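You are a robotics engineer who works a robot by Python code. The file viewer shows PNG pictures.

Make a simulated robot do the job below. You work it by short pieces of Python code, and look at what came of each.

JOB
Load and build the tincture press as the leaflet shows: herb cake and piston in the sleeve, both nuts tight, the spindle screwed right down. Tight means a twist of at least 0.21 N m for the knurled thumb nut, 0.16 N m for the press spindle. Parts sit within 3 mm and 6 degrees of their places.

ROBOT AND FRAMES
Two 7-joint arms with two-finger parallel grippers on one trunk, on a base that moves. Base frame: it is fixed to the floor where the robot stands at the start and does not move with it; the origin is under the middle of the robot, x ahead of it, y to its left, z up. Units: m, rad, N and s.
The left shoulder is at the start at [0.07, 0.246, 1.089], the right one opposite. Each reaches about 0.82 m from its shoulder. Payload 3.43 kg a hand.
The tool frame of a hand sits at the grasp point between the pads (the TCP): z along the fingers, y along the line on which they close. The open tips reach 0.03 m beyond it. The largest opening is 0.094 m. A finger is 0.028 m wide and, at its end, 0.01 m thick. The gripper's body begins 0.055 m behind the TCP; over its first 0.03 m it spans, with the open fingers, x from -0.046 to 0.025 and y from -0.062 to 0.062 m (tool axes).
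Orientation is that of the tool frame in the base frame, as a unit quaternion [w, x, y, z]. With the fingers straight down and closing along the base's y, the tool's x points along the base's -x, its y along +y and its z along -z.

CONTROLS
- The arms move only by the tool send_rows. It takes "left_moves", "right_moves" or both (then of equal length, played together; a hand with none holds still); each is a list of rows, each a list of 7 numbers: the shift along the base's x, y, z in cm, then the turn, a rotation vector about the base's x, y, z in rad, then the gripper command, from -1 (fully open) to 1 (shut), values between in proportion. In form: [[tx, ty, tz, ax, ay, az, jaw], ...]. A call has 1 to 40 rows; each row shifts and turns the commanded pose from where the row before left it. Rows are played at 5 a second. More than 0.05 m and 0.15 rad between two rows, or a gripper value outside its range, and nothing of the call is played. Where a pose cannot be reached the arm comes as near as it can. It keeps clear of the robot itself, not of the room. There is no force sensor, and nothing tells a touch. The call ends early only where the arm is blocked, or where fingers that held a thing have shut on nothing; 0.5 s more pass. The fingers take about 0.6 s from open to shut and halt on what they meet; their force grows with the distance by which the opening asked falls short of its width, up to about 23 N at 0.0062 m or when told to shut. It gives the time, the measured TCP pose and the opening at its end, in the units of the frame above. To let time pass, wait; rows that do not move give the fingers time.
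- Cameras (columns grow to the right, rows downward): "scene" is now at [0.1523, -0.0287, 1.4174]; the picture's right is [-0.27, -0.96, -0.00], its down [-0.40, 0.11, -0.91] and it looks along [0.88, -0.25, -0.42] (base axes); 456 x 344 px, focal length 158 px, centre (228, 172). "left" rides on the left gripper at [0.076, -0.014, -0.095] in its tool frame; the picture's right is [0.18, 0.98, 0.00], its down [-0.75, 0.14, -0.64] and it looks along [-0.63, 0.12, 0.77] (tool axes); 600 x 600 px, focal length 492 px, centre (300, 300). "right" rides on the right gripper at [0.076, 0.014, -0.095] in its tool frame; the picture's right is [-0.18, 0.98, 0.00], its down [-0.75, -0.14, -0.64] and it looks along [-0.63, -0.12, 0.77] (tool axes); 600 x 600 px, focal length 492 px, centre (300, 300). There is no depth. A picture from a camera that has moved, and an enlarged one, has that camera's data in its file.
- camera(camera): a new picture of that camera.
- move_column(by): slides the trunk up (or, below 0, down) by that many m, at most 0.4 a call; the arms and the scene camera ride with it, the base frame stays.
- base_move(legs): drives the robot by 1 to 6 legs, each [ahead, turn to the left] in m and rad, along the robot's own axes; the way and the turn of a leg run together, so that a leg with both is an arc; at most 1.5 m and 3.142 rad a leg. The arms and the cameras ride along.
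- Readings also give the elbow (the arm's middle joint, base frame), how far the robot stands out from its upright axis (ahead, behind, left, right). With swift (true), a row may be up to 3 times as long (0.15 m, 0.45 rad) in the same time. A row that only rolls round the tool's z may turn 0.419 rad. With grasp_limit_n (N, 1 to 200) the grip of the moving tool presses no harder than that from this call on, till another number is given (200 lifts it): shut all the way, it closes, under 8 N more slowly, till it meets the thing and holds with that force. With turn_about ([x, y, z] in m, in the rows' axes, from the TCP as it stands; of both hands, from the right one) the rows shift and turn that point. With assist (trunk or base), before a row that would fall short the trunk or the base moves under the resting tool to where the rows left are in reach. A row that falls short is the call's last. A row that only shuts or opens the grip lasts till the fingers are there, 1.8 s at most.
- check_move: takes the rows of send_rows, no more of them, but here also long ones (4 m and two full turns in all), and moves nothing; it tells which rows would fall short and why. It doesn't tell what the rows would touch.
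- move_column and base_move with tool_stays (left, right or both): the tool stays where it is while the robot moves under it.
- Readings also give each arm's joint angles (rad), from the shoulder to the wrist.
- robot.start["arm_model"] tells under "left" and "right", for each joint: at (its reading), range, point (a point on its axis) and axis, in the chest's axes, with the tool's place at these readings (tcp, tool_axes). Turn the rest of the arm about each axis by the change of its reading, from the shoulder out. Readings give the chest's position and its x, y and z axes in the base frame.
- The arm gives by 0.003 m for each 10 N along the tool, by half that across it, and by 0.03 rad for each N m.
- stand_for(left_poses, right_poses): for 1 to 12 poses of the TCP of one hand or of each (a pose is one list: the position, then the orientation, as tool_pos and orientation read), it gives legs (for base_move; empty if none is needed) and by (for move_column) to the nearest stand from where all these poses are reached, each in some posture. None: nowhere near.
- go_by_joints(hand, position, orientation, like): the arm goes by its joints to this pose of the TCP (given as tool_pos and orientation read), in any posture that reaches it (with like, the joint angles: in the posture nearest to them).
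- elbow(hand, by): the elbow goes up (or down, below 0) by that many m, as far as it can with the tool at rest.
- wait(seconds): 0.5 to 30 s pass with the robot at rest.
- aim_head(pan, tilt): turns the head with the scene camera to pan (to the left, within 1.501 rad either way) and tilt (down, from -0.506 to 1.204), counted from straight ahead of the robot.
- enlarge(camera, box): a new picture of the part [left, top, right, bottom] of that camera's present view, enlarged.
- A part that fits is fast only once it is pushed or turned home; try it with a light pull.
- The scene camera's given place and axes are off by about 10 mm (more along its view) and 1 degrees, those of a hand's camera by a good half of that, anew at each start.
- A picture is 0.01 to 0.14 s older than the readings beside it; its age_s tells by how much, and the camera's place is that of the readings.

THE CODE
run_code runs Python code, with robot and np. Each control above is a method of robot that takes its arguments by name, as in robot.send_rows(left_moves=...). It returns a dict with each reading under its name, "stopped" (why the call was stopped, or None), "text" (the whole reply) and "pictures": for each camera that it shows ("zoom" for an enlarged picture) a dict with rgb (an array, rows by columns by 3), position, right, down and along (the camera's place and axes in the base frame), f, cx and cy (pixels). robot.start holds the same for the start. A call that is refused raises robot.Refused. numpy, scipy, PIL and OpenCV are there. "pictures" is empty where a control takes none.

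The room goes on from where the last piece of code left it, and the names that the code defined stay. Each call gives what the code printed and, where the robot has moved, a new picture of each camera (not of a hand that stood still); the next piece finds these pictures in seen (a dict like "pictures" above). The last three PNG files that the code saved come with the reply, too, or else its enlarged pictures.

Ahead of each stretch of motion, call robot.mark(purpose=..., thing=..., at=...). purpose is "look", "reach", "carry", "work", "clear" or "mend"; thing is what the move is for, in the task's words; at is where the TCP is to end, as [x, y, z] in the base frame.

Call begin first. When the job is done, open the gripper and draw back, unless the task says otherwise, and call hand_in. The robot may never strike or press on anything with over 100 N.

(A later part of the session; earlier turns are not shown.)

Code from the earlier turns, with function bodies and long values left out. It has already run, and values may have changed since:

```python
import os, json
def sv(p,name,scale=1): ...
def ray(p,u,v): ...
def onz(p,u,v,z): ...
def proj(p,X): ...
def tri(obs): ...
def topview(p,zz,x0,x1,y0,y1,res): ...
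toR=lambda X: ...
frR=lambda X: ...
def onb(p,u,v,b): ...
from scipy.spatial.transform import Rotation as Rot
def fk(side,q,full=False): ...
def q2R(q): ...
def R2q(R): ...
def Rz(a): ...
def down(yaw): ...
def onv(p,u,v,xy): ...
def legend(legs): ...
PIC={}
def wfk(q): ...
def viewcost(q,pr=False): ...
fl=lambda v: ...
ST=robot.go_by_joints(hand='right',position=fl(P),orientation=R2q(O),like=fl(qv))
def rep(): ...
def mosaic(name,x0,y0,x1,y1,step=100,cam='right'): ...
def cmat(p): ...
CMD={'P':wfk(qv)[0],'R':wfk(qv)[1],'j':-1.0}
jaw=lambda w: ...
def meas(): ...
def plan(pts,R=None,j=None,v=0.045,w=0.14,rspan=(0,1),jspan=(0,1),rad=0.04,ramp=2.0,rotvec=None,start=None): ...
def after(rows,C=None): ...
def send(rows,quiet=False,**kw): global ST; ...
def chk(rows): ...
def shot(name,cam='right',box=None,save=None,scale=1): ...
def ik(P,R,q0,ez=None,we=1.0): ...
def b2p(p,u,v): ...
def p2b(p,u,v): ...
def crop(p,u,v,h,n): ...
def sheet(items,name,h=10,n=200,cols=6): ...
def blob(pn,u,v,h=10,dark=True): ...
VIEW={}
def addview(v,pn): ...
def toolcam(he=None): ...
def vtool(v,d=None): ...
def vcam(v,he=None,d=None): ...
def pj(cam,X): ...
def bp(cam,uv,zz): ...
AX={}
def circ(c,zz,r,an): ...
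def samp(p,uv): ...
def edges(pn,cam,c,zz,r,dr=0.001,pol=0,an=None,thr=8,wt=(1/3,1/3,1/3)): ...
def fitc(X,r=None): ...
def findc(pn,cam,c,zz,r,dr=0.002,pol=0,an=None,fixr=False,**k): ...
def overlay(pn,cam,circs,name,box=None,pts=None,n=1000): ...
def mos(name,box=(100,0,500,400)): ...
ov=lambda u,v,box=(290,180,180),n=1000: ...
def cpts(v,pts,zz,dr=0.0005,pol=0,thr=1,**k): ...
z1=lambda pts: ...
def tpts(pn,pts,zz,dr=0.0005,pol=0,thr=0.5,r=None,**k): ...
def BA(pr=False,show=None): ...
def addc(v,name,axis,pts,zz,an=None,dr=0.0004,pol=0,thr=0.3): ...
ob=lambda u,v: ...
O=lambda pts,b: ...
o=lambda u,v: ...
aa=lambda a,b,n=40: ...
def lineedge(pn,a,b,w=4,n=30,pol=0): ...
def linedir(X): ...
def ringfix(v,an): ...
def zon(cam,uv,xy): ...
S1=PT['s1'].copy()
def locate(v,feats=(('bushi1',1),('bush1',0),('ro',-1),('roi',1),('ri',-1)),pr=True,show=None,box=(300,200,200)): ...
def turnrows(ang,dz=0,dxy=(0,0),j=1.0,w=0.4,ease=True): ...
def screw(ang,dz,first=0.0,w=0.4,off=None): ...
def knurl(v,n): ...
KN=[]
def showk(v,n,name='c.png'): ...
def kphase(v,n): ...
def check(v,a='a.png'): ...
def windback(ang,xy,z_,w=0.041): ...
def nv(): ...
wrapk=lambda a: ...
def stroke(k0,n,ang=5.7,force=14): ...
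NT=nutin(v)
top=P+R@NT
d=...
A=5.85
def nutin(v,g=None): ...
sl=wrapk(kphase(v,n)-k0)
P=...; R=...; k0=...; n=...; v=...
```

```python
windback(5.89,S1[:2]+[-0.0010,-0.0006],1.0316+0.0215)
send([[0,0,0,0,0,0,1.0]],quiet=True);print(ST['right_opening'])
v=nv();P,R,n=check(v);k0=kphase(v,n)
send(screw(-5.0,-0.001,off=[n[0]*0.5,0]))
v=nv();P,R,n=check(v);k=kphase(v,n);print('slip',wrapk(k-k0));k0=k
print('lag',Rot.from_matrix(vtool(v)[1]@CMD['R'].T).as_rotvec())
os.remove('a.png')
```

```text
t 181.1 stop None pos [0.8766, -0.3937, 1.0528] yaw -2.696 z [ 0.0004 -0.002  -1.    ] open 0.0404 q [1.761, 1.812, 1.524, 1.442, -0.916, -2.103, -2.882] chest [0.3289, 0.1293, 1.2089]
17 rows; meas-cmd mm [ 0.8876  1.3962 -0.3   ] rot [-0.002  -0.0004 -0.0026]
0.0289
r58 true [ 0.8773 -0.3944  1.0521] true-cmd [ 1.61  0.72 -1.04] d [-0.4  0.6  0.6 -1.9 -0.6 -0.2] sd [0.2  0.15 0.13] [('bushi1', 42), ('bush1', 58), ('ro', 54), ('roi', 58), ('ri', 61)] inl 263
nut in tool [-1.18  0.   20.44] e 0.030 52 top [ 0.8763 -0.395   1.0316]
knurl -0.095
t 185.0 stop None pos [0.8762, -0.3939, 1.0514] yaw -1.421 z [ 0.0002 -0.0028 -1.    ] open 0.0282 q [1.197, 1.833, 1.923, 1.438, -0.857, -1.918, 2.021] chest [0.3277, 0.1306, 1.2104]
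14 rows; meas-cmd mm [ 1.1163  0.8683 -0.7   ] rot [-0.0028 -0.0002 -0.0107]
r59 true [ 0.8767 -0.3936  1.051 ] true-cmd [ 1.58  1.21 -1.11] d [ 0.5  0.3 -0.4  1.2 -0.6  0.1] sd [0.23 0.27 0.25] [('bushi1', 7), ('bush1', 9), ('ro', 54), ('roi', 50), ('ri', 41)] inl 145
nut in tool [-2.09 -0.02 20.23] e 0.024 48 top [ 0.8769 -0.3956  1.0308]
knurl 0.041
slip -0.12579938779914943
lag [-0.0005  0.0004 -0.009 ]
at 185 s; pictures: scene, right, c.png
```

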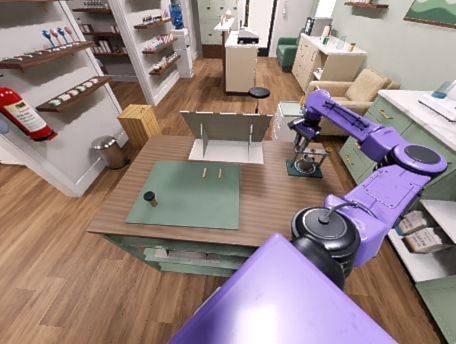

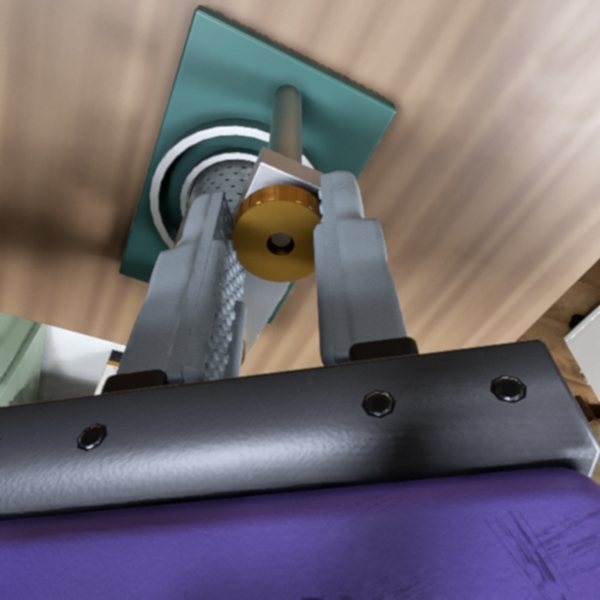

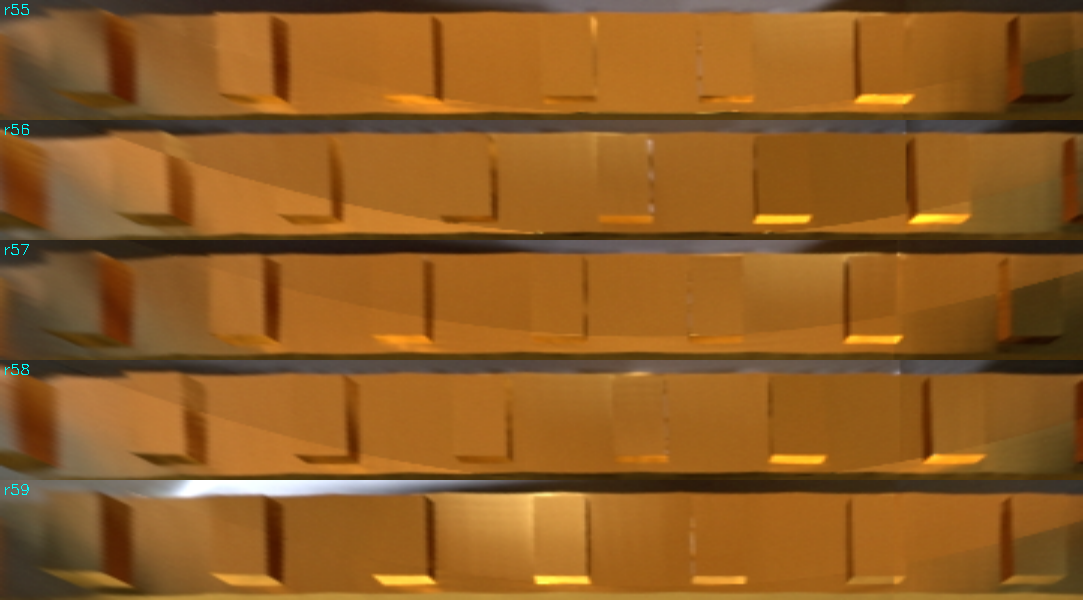

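```python
tot=0;sls=0
for ang in [0.3,0.2,0.2,0.2]:
    send(screw(-ang,0,off=[n[0]*0.3,0],w=0.2),quiet=True);tot+=ang
    v=nv();P,R,n=check(v);k=kphase(v,n);sl=(k0-k+0.02)%(np.pi/12)-0.02;k0=k;sls+=sl
    print('tot',tot,'slip',round(sl,3),'lag',Rot.from_matrix(vtool(v)[1]@CMD['R'].T).as_rotvec(),ST['right_opening'],ST['right_joint angles'][6],ST['stopped'])
    if sls>0.12 or ST['stopped']:break
shot('s62',cam='scene',box=[280,112,356,169],save='b.png',scale=2)
```

```text
r60 true [ 0.8773 -0.3935  1.0505] true-cmd [ 2.04  1.24 -1.59] d [ 0.7  0.4 -0.8 -1.   0.2  0.1] sd [0.21 0.26 0.18] [('bush1', 20), ('ro', 41), ('roi', 37), ('ri', 12)] inl 107
nut in tool [-2.09 -0.04 20.24] e 0.029 48 top [ 0.8769 -0.3956  1.0303]
knurl 0.039
tot 0.3 slip 0.002 lag [-0.0014  0.0028 -0.01  ] 0.0282 2.32 None
r61 true [ 0.8776 -0.3936  1.0504] true-cmd [ 2.22  1.21 -1.65] d [ 0.   0.6 -0.6  0.   0.  -0.1] sd [0.22 0.26 0.17] [('bush1', 23), ('ro', 45), ('roi', 43), ('ri', 6)] inl 114
nut in tool [-2.12 -0.02 20.28] e 0.031 45 top [ 0.8768 -0.3956  1.0302]
knurl 0.035
tot 0.5 slip 0.004 lag [-0.0014  0.0024 -0.0062] 0.0282 2.512 None
r62 true [ 0.878  -0.3939  1.0503] true-cmd [ 2.5   0.92 -1.76] d [ 0.2  0.4 -0.6 -1.1  0.2  0. ] sd [0.26 0.25 0.22] [('bush1', 8), ('ro', 52), ('roi', 44), ('ri', 32)] inl 134
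nut in tool [-2.12 -0.05 20.28] e 0.026 52 top [ 0.8768 -0.3957  1.0301]
knurl 0.036
tot 0.7 slip -0.001 lag [ 0.0013  0.0024 -0.0045] 0.0283 2.702 None
r63 true [ 0.878  -0.3941  1.05  ] true-cmd [ 2.41  0.81 -2.11] d [ 0.   0.4 -0.9 -1.2  0.5 -0. ] sd [0.29 0.27 0.25] [('bushi1', 12), ('ro', 51), ('roi', 50), ('ri', 43)] inl 145
nut in tool [-2.05 -0.03 20.18] e 0.023 50 top [ 0.8766 -0.3955  1.0298]
knurl 0.041
tot 0.8999999999999999 slip -0.005 lag [ 0.0026  0.002  -0.0071] 0.0286 2.899 None
at 188 s; pictures: scene, right, a.png, c.png, b.png
```

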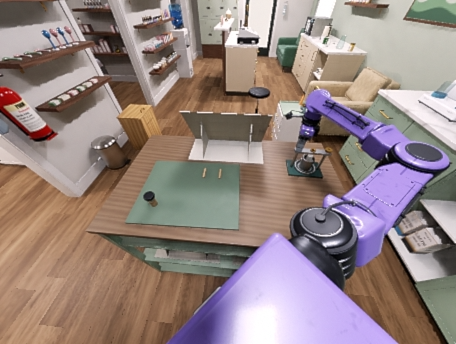

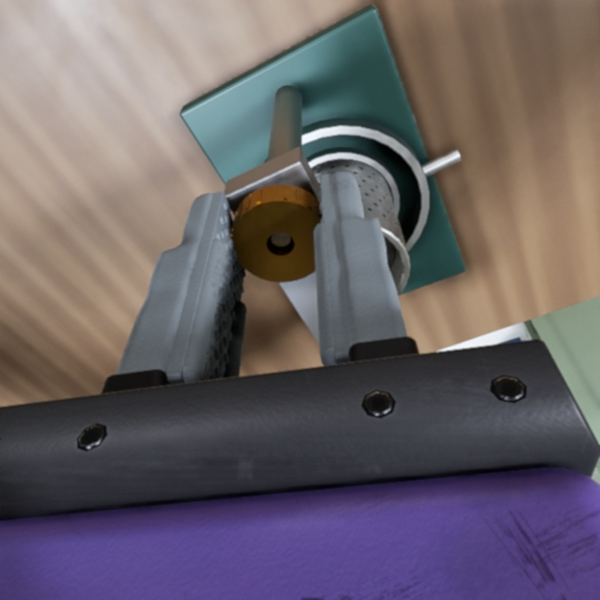

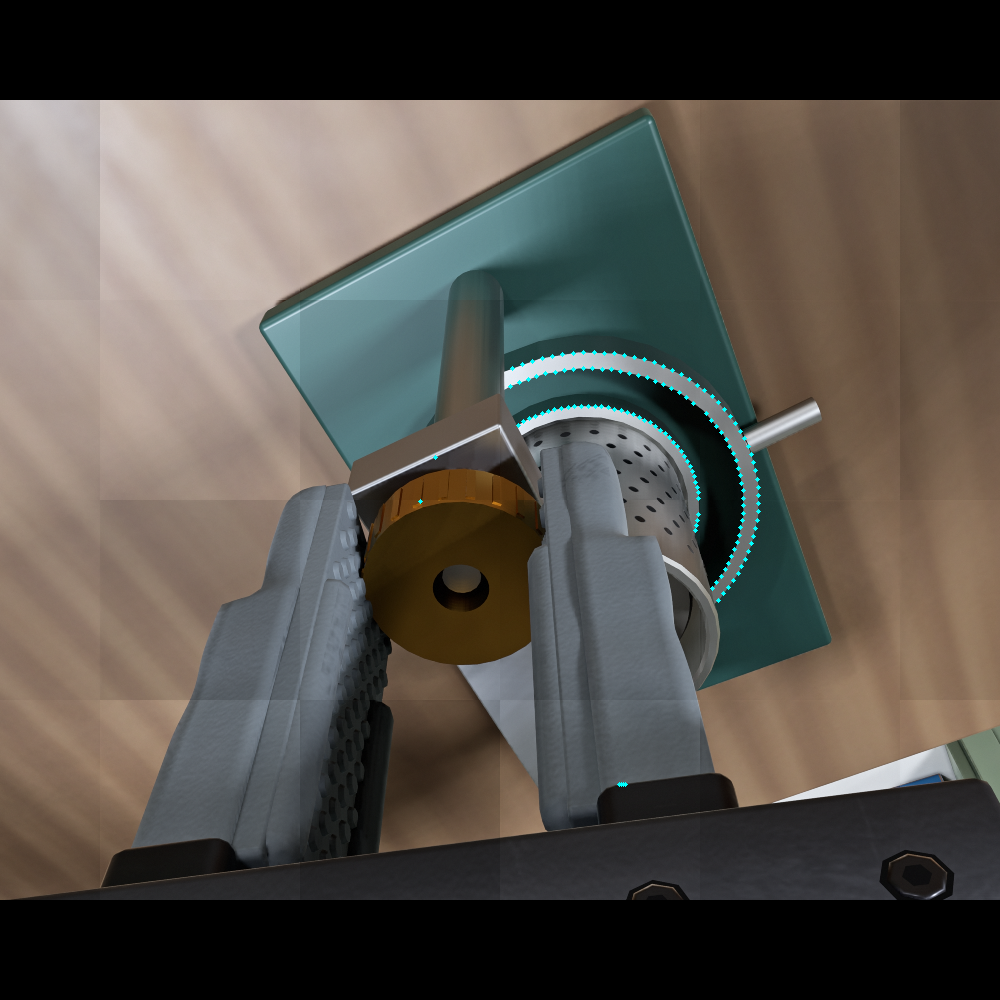

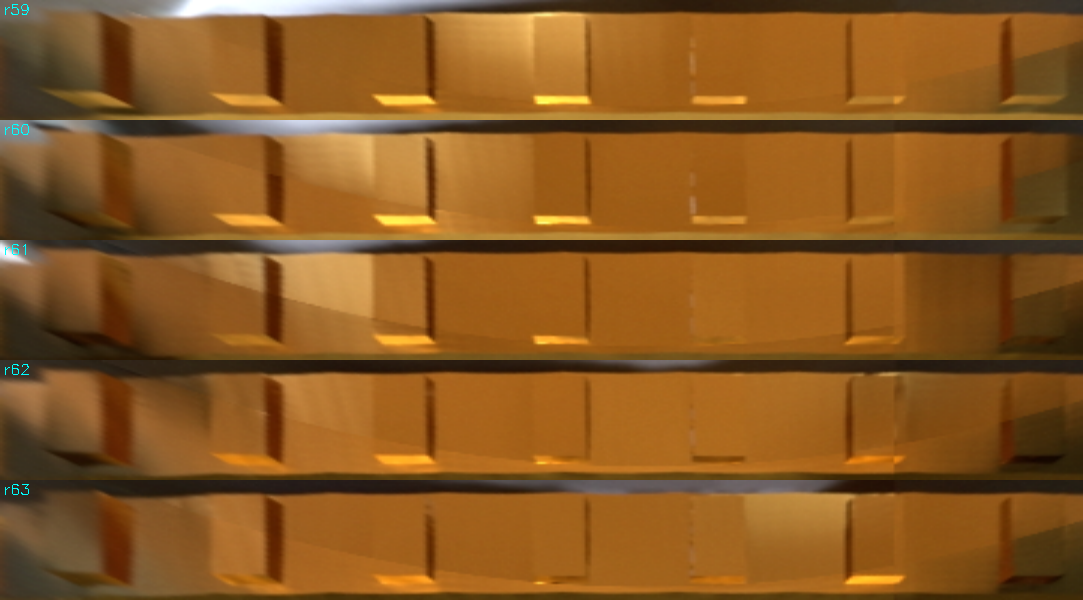

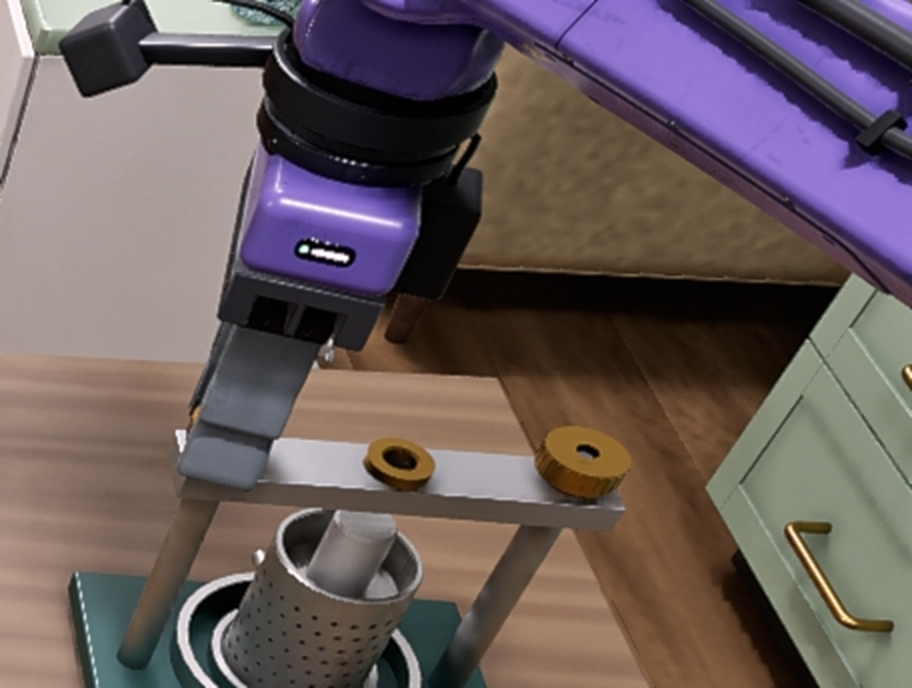

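```python
windback(5.76,S1[:2]+[-0.0013,-0.0008],1.0305+0.0215)
send([[0,0,0,0,0,0,1.0]],quiet=True);print(ST['right_opening'])
v=nv();P,R,n=check(v);k0=kphase(v,n);print('lag',Rot.from_matrix(vtool(v)[1]@CMD['R'].T).as_rotvec())
tot=0
for ang in [0.65]*5:
    send(screw(-ang,-0.00013,off=[n[0]*0.3,0],w=0.33),quiet=True);tot+=ang
    v=nv();P,R,n=check(v);k=kphase(v,n);sl=wrapk(k-k0);k0=k
    lag=Rot.from_matrix(vtool(v)[1]@CMD['R'].T).as_rotvec()
    print('tot',tot,'slip',round(sl,3),'lag',lag,ST['right_opening'],ST['right_joint angles'][6],ST['stopped'])
    if abs(sl)>0.02 or ST['stopped'] or lag[2]>0.003:break
shot('s66',cam='scene',box=[280,112,356,169],save='b.png',scale=2)
```

```text
t 192.6 stop None pos [0.8772, -0.3945, 1.0496] yaw -2.841 z [ 0.0023 -0.0017 -1.    ] open 0.0405 q [1.752, 1.81, 1.527, 1.436, -0.92, -2.094, -2.747] chest [0.329, 0.13, 1.209]
17 rows; meas-cmd mm [ 1.7876  0.7962 -2.4   ] rot [-0.0017 -0.0023 -0.0074]
0.0285
r64 true [ 0.8778 -0.3943  1.0497] true-cmd [ 2.41  1.03 -2.29] d [ 0.4  0.3  0.5 -3.6  1.5  0. ] sd [0.19 0.11 0.1 ] [('bushi1', 50), ('bush1', 93), ('ro', 61), ('roi', 62), ('ri', 59)] inl 317
nut in tool [-1.52 -0.01 19.15] e 0.037 52 top [ 0.8764 -0.3948  1.0306]
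knurl 0.029
lag [-0.0032  0.0001 -0.0049]
r65 true [ 0.8781 -0.3949  1.0497] true-cmd [ 2.72  0.65 -2.16] d [ 0.4  0.2 -0.1 -3.2  1.4  0.1] sd [0.16 0.07 0.11] [('bushi1', 56), ('bush1', 115), ('ro', 54), ('roi', 57), ('ri', 73)] inl 347
nut in tool [-1.48 -0.01 19.08] e 0.028 52 top [ 0.8767 -0.3945  1.0306]
knurl 0.034
tot 0.65 slip 0.005 lag [-0.0034  0.0016 -0.0038] 0.0285 -2.11 None
r66 true [ 0.8778 -0.3955  1.05  ] true-cmd [ 2.56  0.32 -1.69] d [ 0.5  0.   0.3 -4.9  4.4  0.1] sd [0.14 0.07 0.15] [('bushi1', 53), ('bush1', 120), ('ro', 20), ('roi', 23), ('ri', 21)] inl 236
nut in tool [-1.47  0.01 19.1 ] e 0.040 50 top [ 0.8769 -0.3943  1.0309]
knurl 0.051
tot 1.3 slip 0.017 lag [-0.0041  0.0017 -0.0041] 0.0285 -1.48 None
r67 true [ 0.8771 -0.3956  1.0493] true-cmd [ 2.11  0.31 -2.26] d [ 0.1  0.  -0.1 -3.3  1.7  0. ] sd [0.13 0.16 0.55] [('bush1', 50), ('ro', 25), ('roi', 21)] inl 96
nut in tool [-1.37  0.01 18.98] e 0.032 50 top [ 0.8772 -0.3943  1.0304]
knurl 0.052
tot 1.9500000000000002 slip 0.001 lag [-0.0059  0.0005 -0.0052] 0.0285 -0.836 None
r68 true [ 0.8773 -0.3942  1.0497] true-cmd [ 2.61  1.57 -1.77] d [-0.1  0.1  0.6 -3.   1.5 -0. ] sd [0.18 0.07 0.34] [('bushi1', 62), ('bush1', 60), ('ro', 16), ('roi', 18), ('ri', 10)] inl 160
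nut in tool [ 0.05 -0.05 19.38] e 0.035 50 top [ 0.8774 -0.3944  1.0303]
knurl -0.069
tot 2.6 slip -0.121 lag [-0.007  -0.0051 -0.0035] 0.0293 -0.195 None
at 198 s; pictures: scene, right, a.png, c.png, b.png
```

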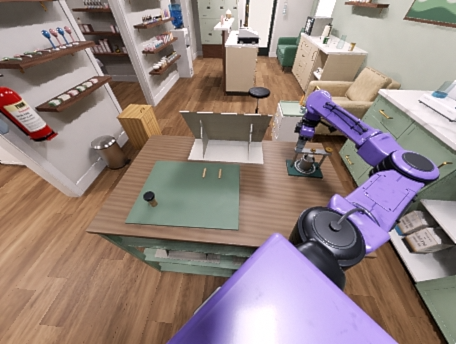

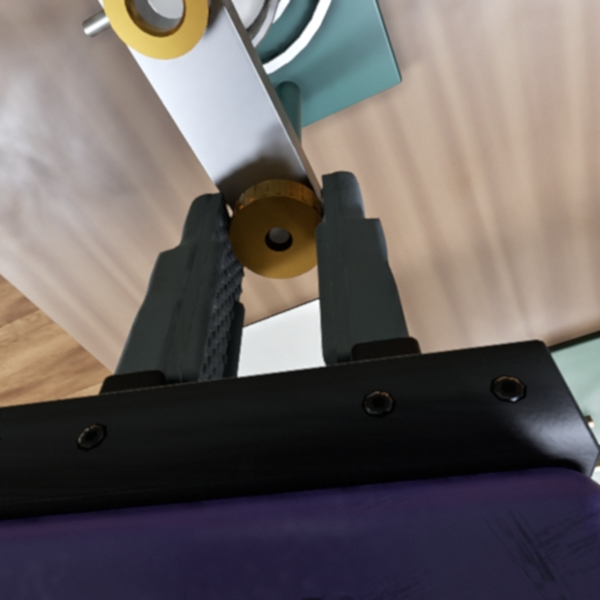

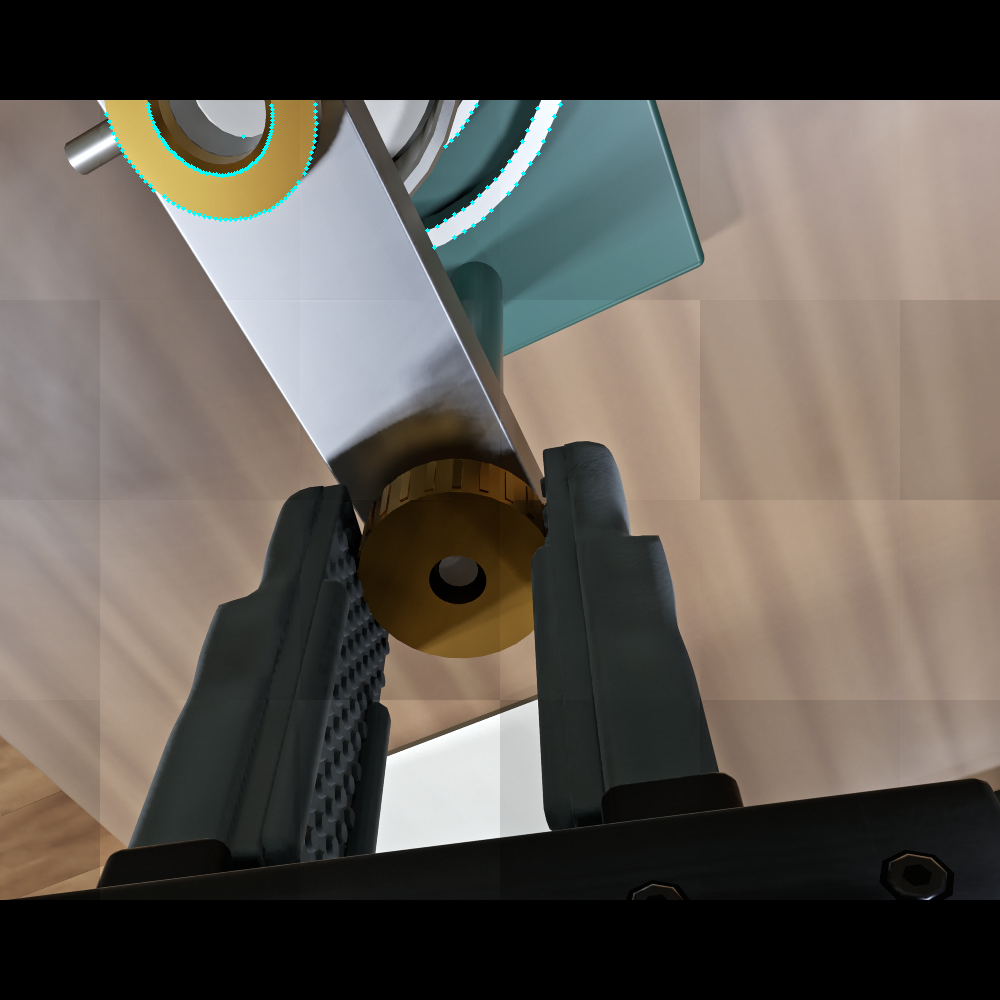

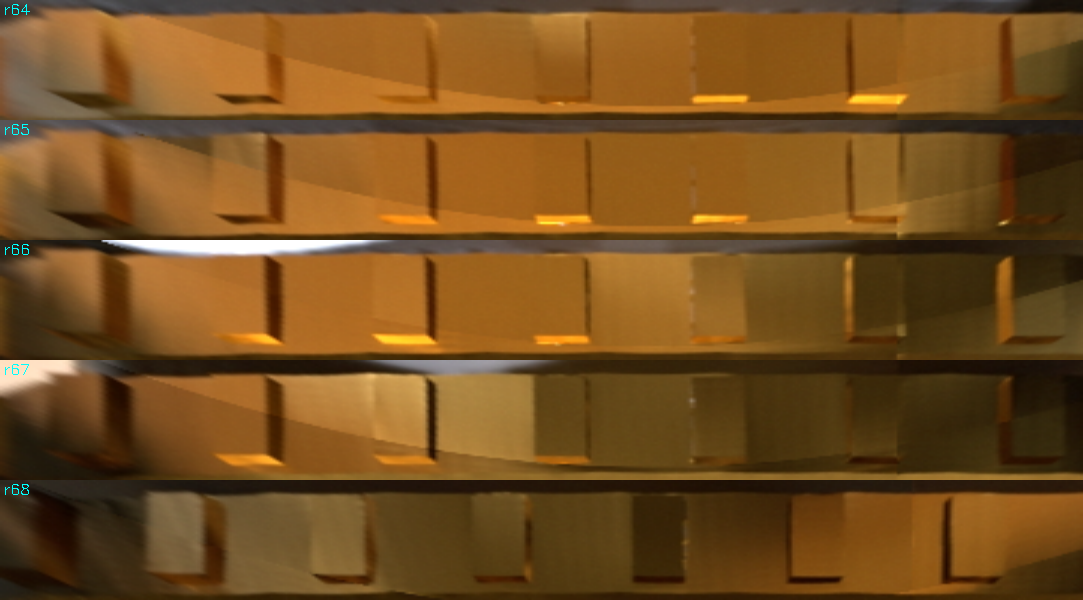

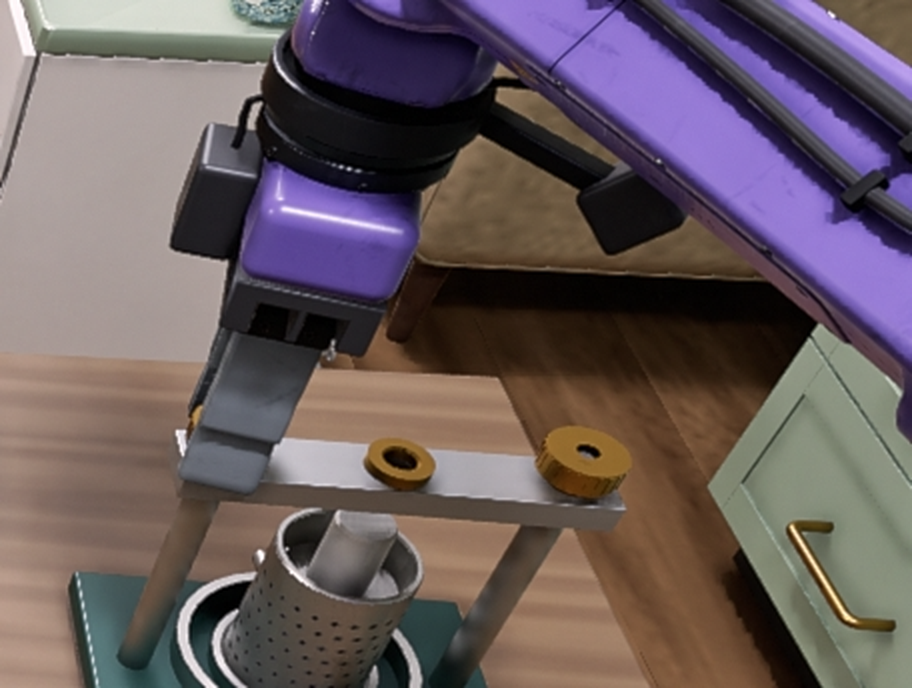

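```python
send([[0,0,0,0,0,-0.068,1.0]]*4)
v=nv();P,R1,n=check(v);k=kphase(v,n);print('slip mod',wrapk(k-k0),'lag',Rot.from_matrix(R1@CMD['R'].T).as_rotvec());k0=k
if Rot.from_matrix(R1@CMD['R'].T).as_rotvec()[2]>0.003:
    robot.mark(purpose='clear',thing='second knurled thumb nut',at=fl(CMD['P']+[0,0,0.06]))
    send([[0,0,0,0,0,0,jaw(0.05)]])
    v=nv();P,R,n=check(v);print('spring',Rot.from_matrix(R@R1.T).as_rotvec())
os.remove('a.png')
shot('s70',cam='scene',box=[112,170,188,227],save='b.png',scale=2)
```

```text
t 199.3 stop None pos [0.8768, -0.3947, 1.0497] yaw 0.584 z [ 0.0025 -0.0013 -1.    ] open 0.0286 q [1.464, 1.82, 1.733, 1.443, -0.894, -1.995, 0.061] chest [0.3292, 0.1298, 1.2105]
4 rows; meas-cmd mm [ 2.082   1.0803 -1.78  ] rot [-0.0013 -0.0025  0.0061]
r69 true [ 0.8767 -0.3949  1.0498] true-cmd [ 1.98  0.84 -1.73] d [-0.1 -0.2  0.1 -2.8  2.2  0. ] sd [0.14 0.08 0.15] [('bushi1', 119), ('bush1', 92), ('ro', 20), ('roi', 22), ('ri', 17)] inl 265
nut in tool [-0.9  -0.02 19.35] e 0.028 46 top [ 0.8775 -0.3945  1.0304]
knurl -0.063
slip mod 0.006000000000000005 lag [-0.0038 -0.0003  0.0067]
t 199.8 stop None pos [0.8762, -0.3948, 1.0509] yaw 0.576 z [ 0.0006 -0.0019 -1.    ] open 0.0494 q [1.464, 1.822, 1.735, 1.443, -0.894, -1.997, 0.07] chest [0.3272, 0.1288, 1.2093]
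1 rows; meas-cmd mm [ 1.482   0.9803 -0.58  ] rot [-0.0019 -0.0006 -0.0022]
r70 true [ 0.8752 -0.3946  1.0509] true-cmd [ 0.47  1.14 -0.62] d [-1.   0.2 -0.  -2.6  1.1 -0.3] sd [0.14 0.08 0.15] [('bushi1', 114), ('bush1', 107), ('ro', 20), ('roi', 25), ('ri', 18)] inl 277
nut in tool [-1.89 -0.89 20.45] e 0.036 50 top [ 0.8773 -0.3944  1.0304]
knurl -0.075
spring [-0.     -0.0007 -0.0085]
at 200 s; pictures: scene, right, c.png, b.png
```

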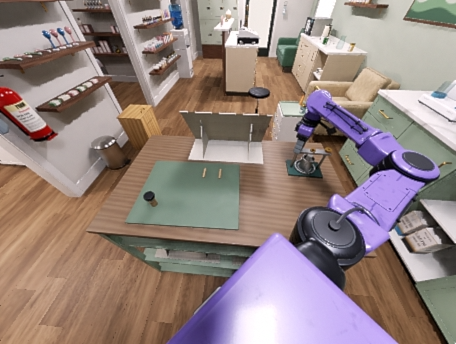

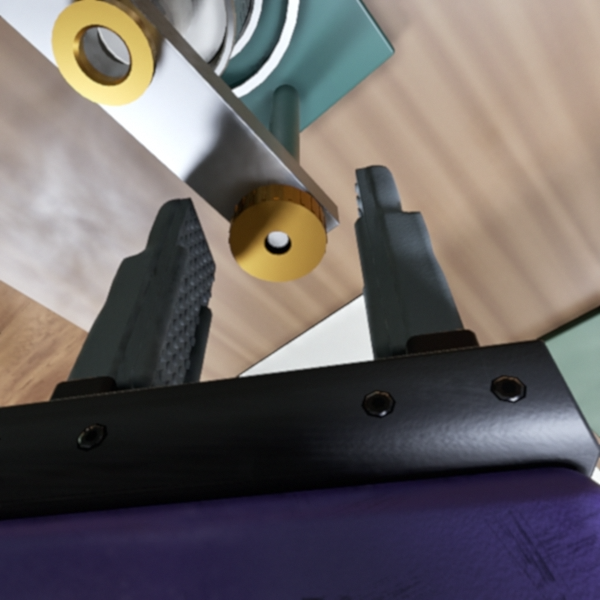

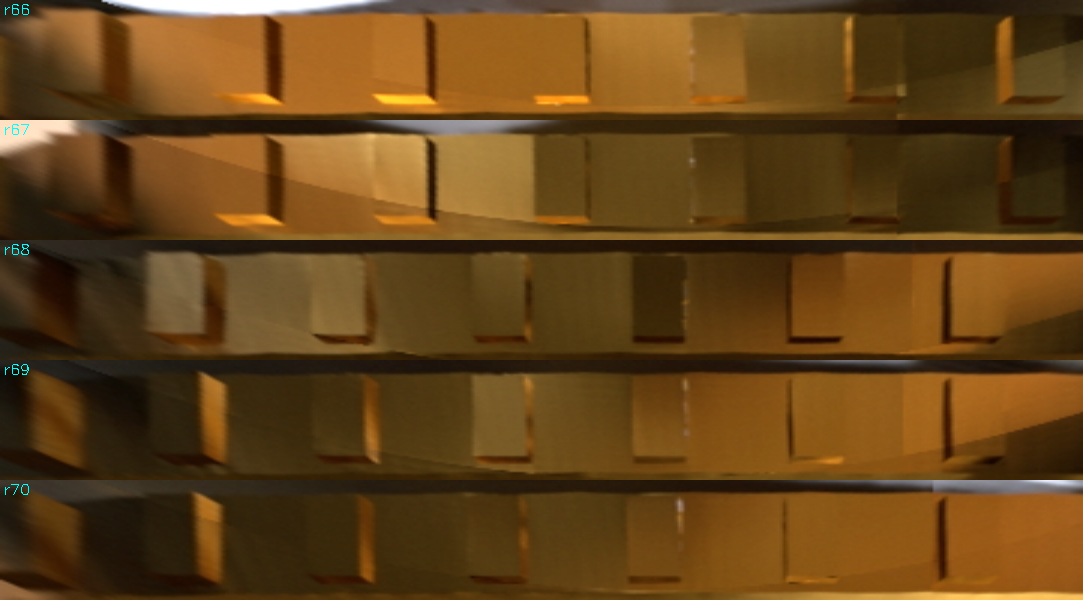

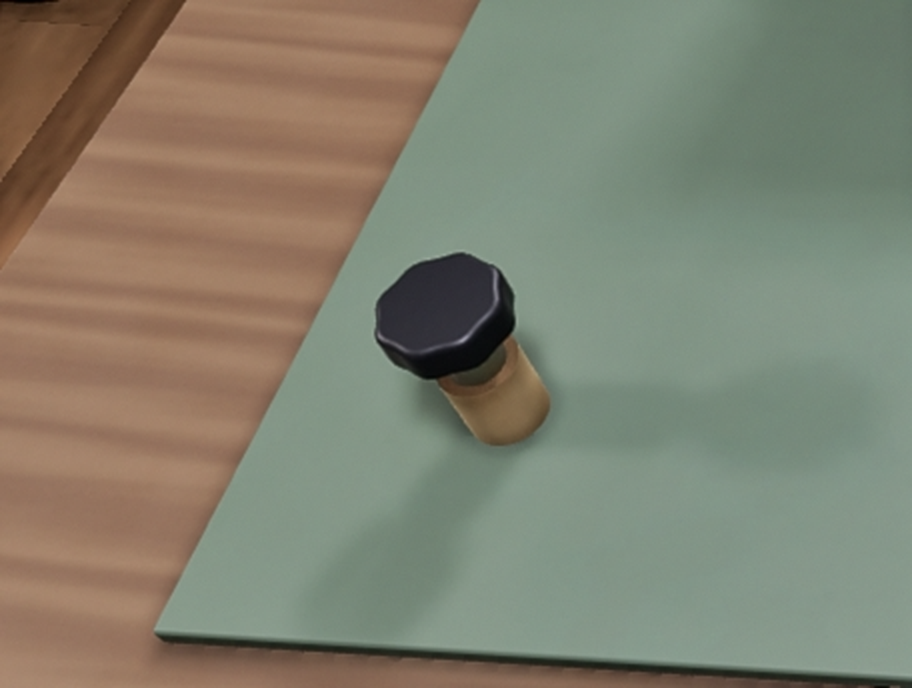

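```python
p=PIC['s2m'];off=np.array([387,475])/2-proj(p,np.r_[AX['cake0'],0.9328]);off2=np.array([281,236])/2-proj(p,np.r_[AX['sleeve0'],0.962]);print(off,off2)
off=(off+off2)/2
ft=onz(p,*(np.array([159,446])/2-off),0.893);kt=onv(p,*(np.array([114,373])/2-off),ft);print(ft,kt,onz(p,*(np.array([114,373])/2-off),0.962))
SP=kt[:2]
robot.mark(purpose='reach',thing='press spindle',at=fl(np.r_[SP,0.975]))
rows=plan([CMD['P']+[0,0,0.06],frR([0.80,0.25,1.11]),np.r_[SP,1.08],np.r_[SP,1.02]],down(2.0),j=jaw(0.060),rspan=(0.05,0.95),rad=[0.03,0.12,0.05])
if 'every row' in chk(rows): send(rows)
v=nv();mos(v,(100,0,500,300));c=vcam(v)
overlay(v+'m',c,[(SP,kt[2],0.021),(SP,0.893,0.0145)],'a.png',box=(290,160,100))
```

```text
[-4.7414  4.1956] [-6.333   6.8399]
[0.8954 0.2971 0.893 ] [0.896  0.2958 0.9602] [0.8945 0.2952 0.962 ]
every row is in reach
t 204.9 stop None pos [0.8945, 0.296, 1.0177] yaw 1.996 z [ 0.0023 -0.0039 -1.    ] open 0.0587 q [1.306, 0.185, 2.005, 1.141, -1.168, -2.258, 0.03] chest [0.3285, 0.1296, 1.2085]
23 rows; meas-cmd mm [-1.4677  0.2185 -2.3   ] rot [-0.0038 -0.0023 -0.0044]
at 205 s; pictures: scene, right, a.png
```

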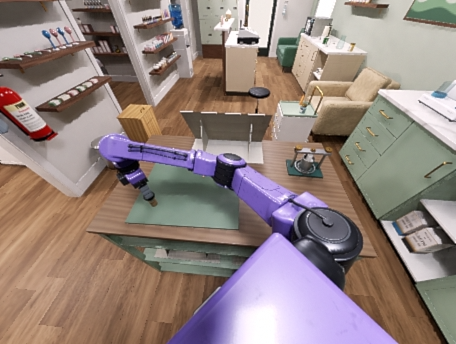

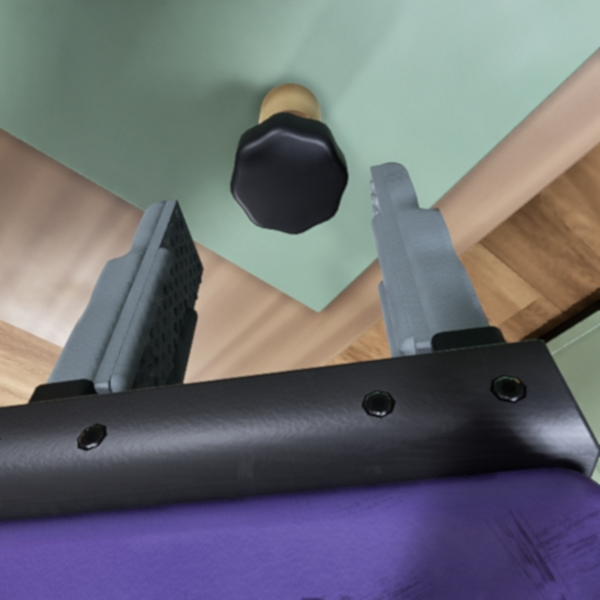

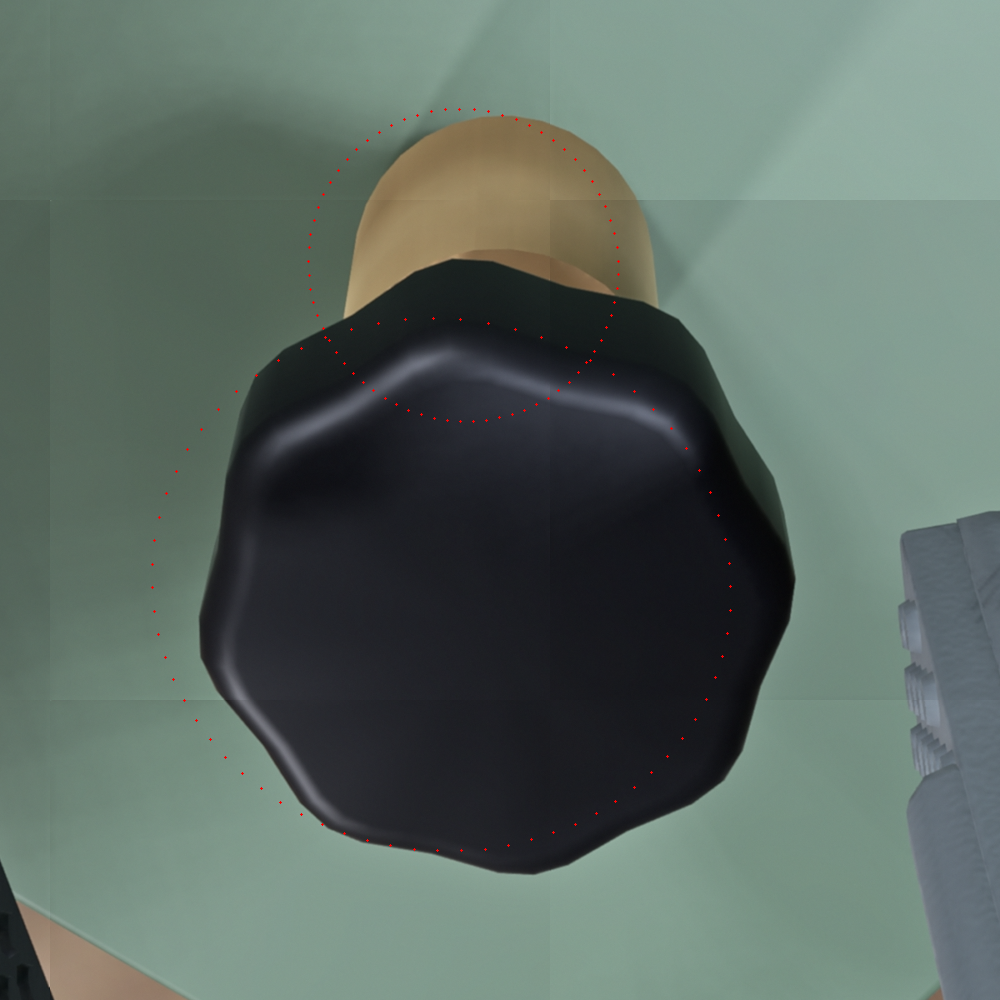

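```python
b6=(290,160,100);VS=v
xf,uv,e=cpts(v,O([(505,116),(390,165),(620,176),(360,225),(650,235)],b6),0.893,0.0004,0,an=np.linspace(-1.2,1.2,40)+2.0+np.pi-0.25);print('foot',xf,e)
for zz in [0.924,0.927,0.930]: print(zz,np.linalg.norm(bp(c,O([(500,249),(560,260),(600,281)],b6),zz)[:,:2]-xf[:2],axis=1))
lob=O([(201,650),(330,828),(533,875),(725,779),(795,580)],b6)
for zz in [0.956,0.958,0.960,0.962,0.964]:
    X=bp(c,lob,zz);x,_=fitc(X);a=np.arctan2(*(X[:,:2]-x[:2]).T[::-1]);print(zz,x,(x[:2]-xf[:2])*1000,np.angle(np.exp(8j*a).sum())/8)
for zz in [0.944,0.947,0.950]: print('under',zz,np.linalg.norm(bp(c,O([(455,259),(680,319),(258,373)],b6),zz)[:,:2]-xf[:2],axis=1))
print('r9',fitc(bp(vcam('r9'),[(569.5,128),(575,112),(590,99),(573,145)],0.893),xf[2])[0])
print('mat corner',bp(c,(319,312),0.893),bp(vcam('r1'),(590,157),0.893))
```

```text
foot [0.8923 0.295  0.014 ] 0.024296920720372286
0.924 [0.013  0.0132 0.0133]
0.927 [0.0141 0.0141 0.0142]
0.93 [0.0151 0.0151 0.015 ]
0.956 [0.8914 0.2983 0.0225] [-0.9116  3.3497] 0.3725335509112139
0.958 [0.8916 0.2973 0.0222] [-0.7044  2.3419] 0.37253677810985536
0.96 [0.8918 0.2963 0.0219] [-0.4972  1.334 ] 0.3725399858652838
0.962 [0.892  0.2953 0.0217] [-0.2901  0.3261] 0.3725431735274901
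0.964 [0.8922 0.2943 0.0214] [-0.0829 -0.6818] 0.37254634045132196
under 0.944 [0.0195 0.0203 0.0208]
under 0.947 [0.0205 0.021  0.0211]
under 0.95 [0.0216 0.0218 0.0216]
r9 [0.892  0.2956 0.0129]
mat corner [[0.8466 0.4115 0.893 ]] [[0.8446 0.4081 0.893 ]]
at 205 s; pictures: none, as the robot has not moved
```

```python
P,R=vtool(v);G=np.r_[0.8921,0.2951,0.977]
tg=0.6*(CMD['P']+G-P)+0.4*G
send(plan([tg],down(2.336),j=jaw(0.054),v=0.02))
v=nv();mos(v,(100,0,500,400));c=vcam(v)
overlay(v+'m',c,[(G,0.9625,0.0216),(xf,0.893,0.014)],'a.png',box=(290,200,130))
```

```text
t 206.2 stop None pos [0.8941, 0.2964, 0.977] yaw 2.332 z [-0.0016 -0.0037 -1.    ] open 0.0556 q [1.213, 0.175, 2.037, 1.136, -1.29, -2.199, -0.363] chest [0.3284, 0.1309, 1.2075]
5 rows; meas-cmd mm [ 1.1194  1.4311 -1.38  ] rot [-0.0037  0.0016 -0.0045]
at 206 s; pictures: scene, right, a.png
```

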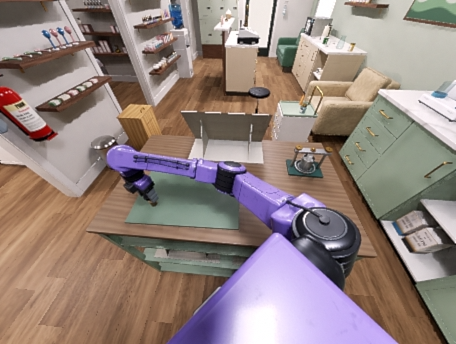

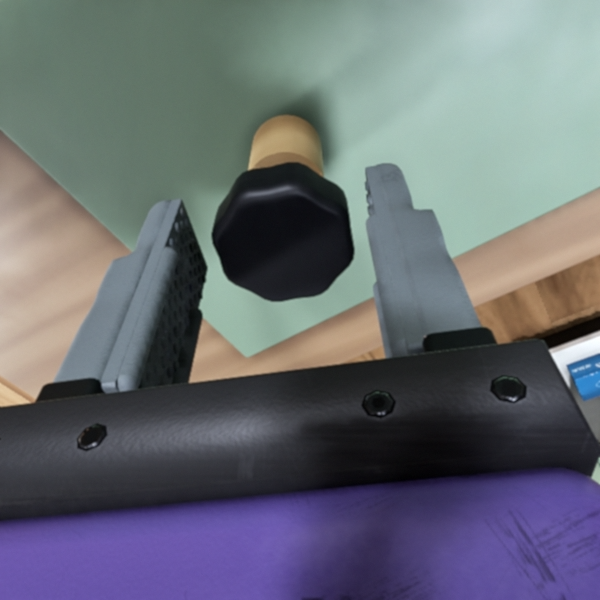

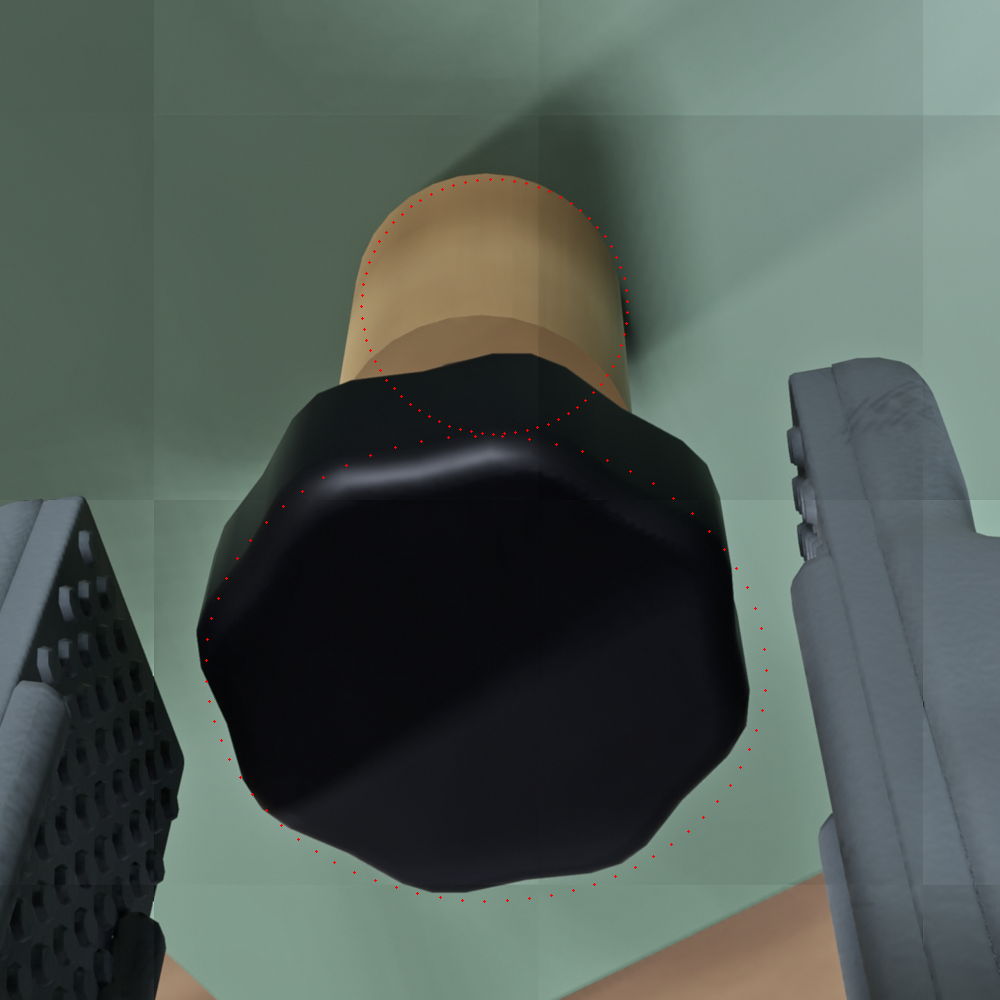

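```python
b7=(290,200,130);tc=vcam('tool');P,R=vtool(v)
xf2,uv,e=cpts(v,O([(487,174),(390,215),(590,215),(362,265),(618,270)],b7),0.893,0.0004,0,an=np.linspace(-1.2,1.2,40)+2.336+np.pi-0.25);print('foot',xf2,e,R.T@(np.r_[xf2[:2],0.893]-P))
lob=O([(198,645),(255,800),(445,893),(637,855),(748,715)],b7)
for zz in [0.013,0.0145,0.016]:
    X=bp(tc,lob,zz);x,_=fitc(X);a=np.arctan2(*(X[:,:2]-x[:2]).T[::-1]);print(zz,x,np.angle(np.exp(8j*a).sum())/8)
print('r9 foot',tri([(dict(position=vcam('r9')[0],right=vcam('r9')[1][:,0],down=vcam('r9')[1][:,1],along=vcam('r9')[1][:,2],f=491.5,cx=300,cy=300),569.5,128),(dict(position=c[0],right=c[1][:,0],down=c[1][:,1],along=c[1][:,2],f=491.5,cx=300,cy=300),*pj(c,np.r_[bp(vcam('r9'),(569.5,128),0.893)[0]])[0])]))
print('mat corner',bp(c,(247,358),0.893),bp(vcam(VS),(319,312),0.893))
```

```text
foot [0.8933 0.2948 0.0139] 0.020800319265857445 [0.0004 0.0014 0.084 ]
0.013 [0.0012 0.0019 0.0211] 0.34725419141208613
0.0145 [0.0001 0.0016 0.0214] 0.3472539122849282
0.016 [-0.0009  0.0014  0.0217] 0.34725362914558006
r9 foot (array([0.8857, 0.283 , 0.893 ]), [0.0, 0.0])
mat corner [[0.8467 0.4113 0.893 ]] [[0.8466 0.4115 0.893 ]]
at 206 s; pictures: none, as the robot has not moved
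```

```python
d=R@np.array([0,0.0014,0])*100
send([[float(d[0]),float(d[1]),0,0,0,0,CMD['j']],[0,0,0,0,0,0,1.0]],grasp_limit_n=200)
robot.mark(purpose='carry',thing='press spindle',at=fl(np.r_[AX['bush1'],1.08]))
if 0.036<ST['right_opening']<0.045:
    send([[0,0,dz,0,0,0,1.0] for dz in [0.5,1.0,1.5,2.0,1.5]])
    v=nv();mos(v,(100,0,500,400))
    overlay(v+'m',vcam(v),[(xf2,0.893,0.014)],'a.png',box=(290,170,150))
    shot('s73',cam='scene',box=[105,160,181,217],save='b.png',scale=2)
```

```text
t 206.9 stop None pos [0.8934, 0.2946, 0.9766] yaw 2.332 z [-0.0016 -0.0037 -1.    ] open 0.0408 q [1.211, 0.183, 2.033, 1.152, -1.285, -2.201, -0.356] chest [0.3284, 0.1308, 1.2075]
2 rows; meas-cmd mm [ 1.4334  0.5964 -1.78  ] rot [-0.0037  0.0016 -0.0045]
t 208.4 stop None pos [0.8923, 0.2963, 1.0418] yaw 2.334 z [-0.0016 -0.0037 -1.    ] open 0.0408 q [1.323, 0.175, 2.054, 1.148, -1.108, -2.358, -0.236] chest [0.3281, 0.1305, 1.2085]
5 rows; meas-cmd mm [ 0.3334  2.2964 -1.58  ] rot [-0.0037  0.0016 -0.0018]
at 208 s; pictures: scene, right, a.png, b.png
```

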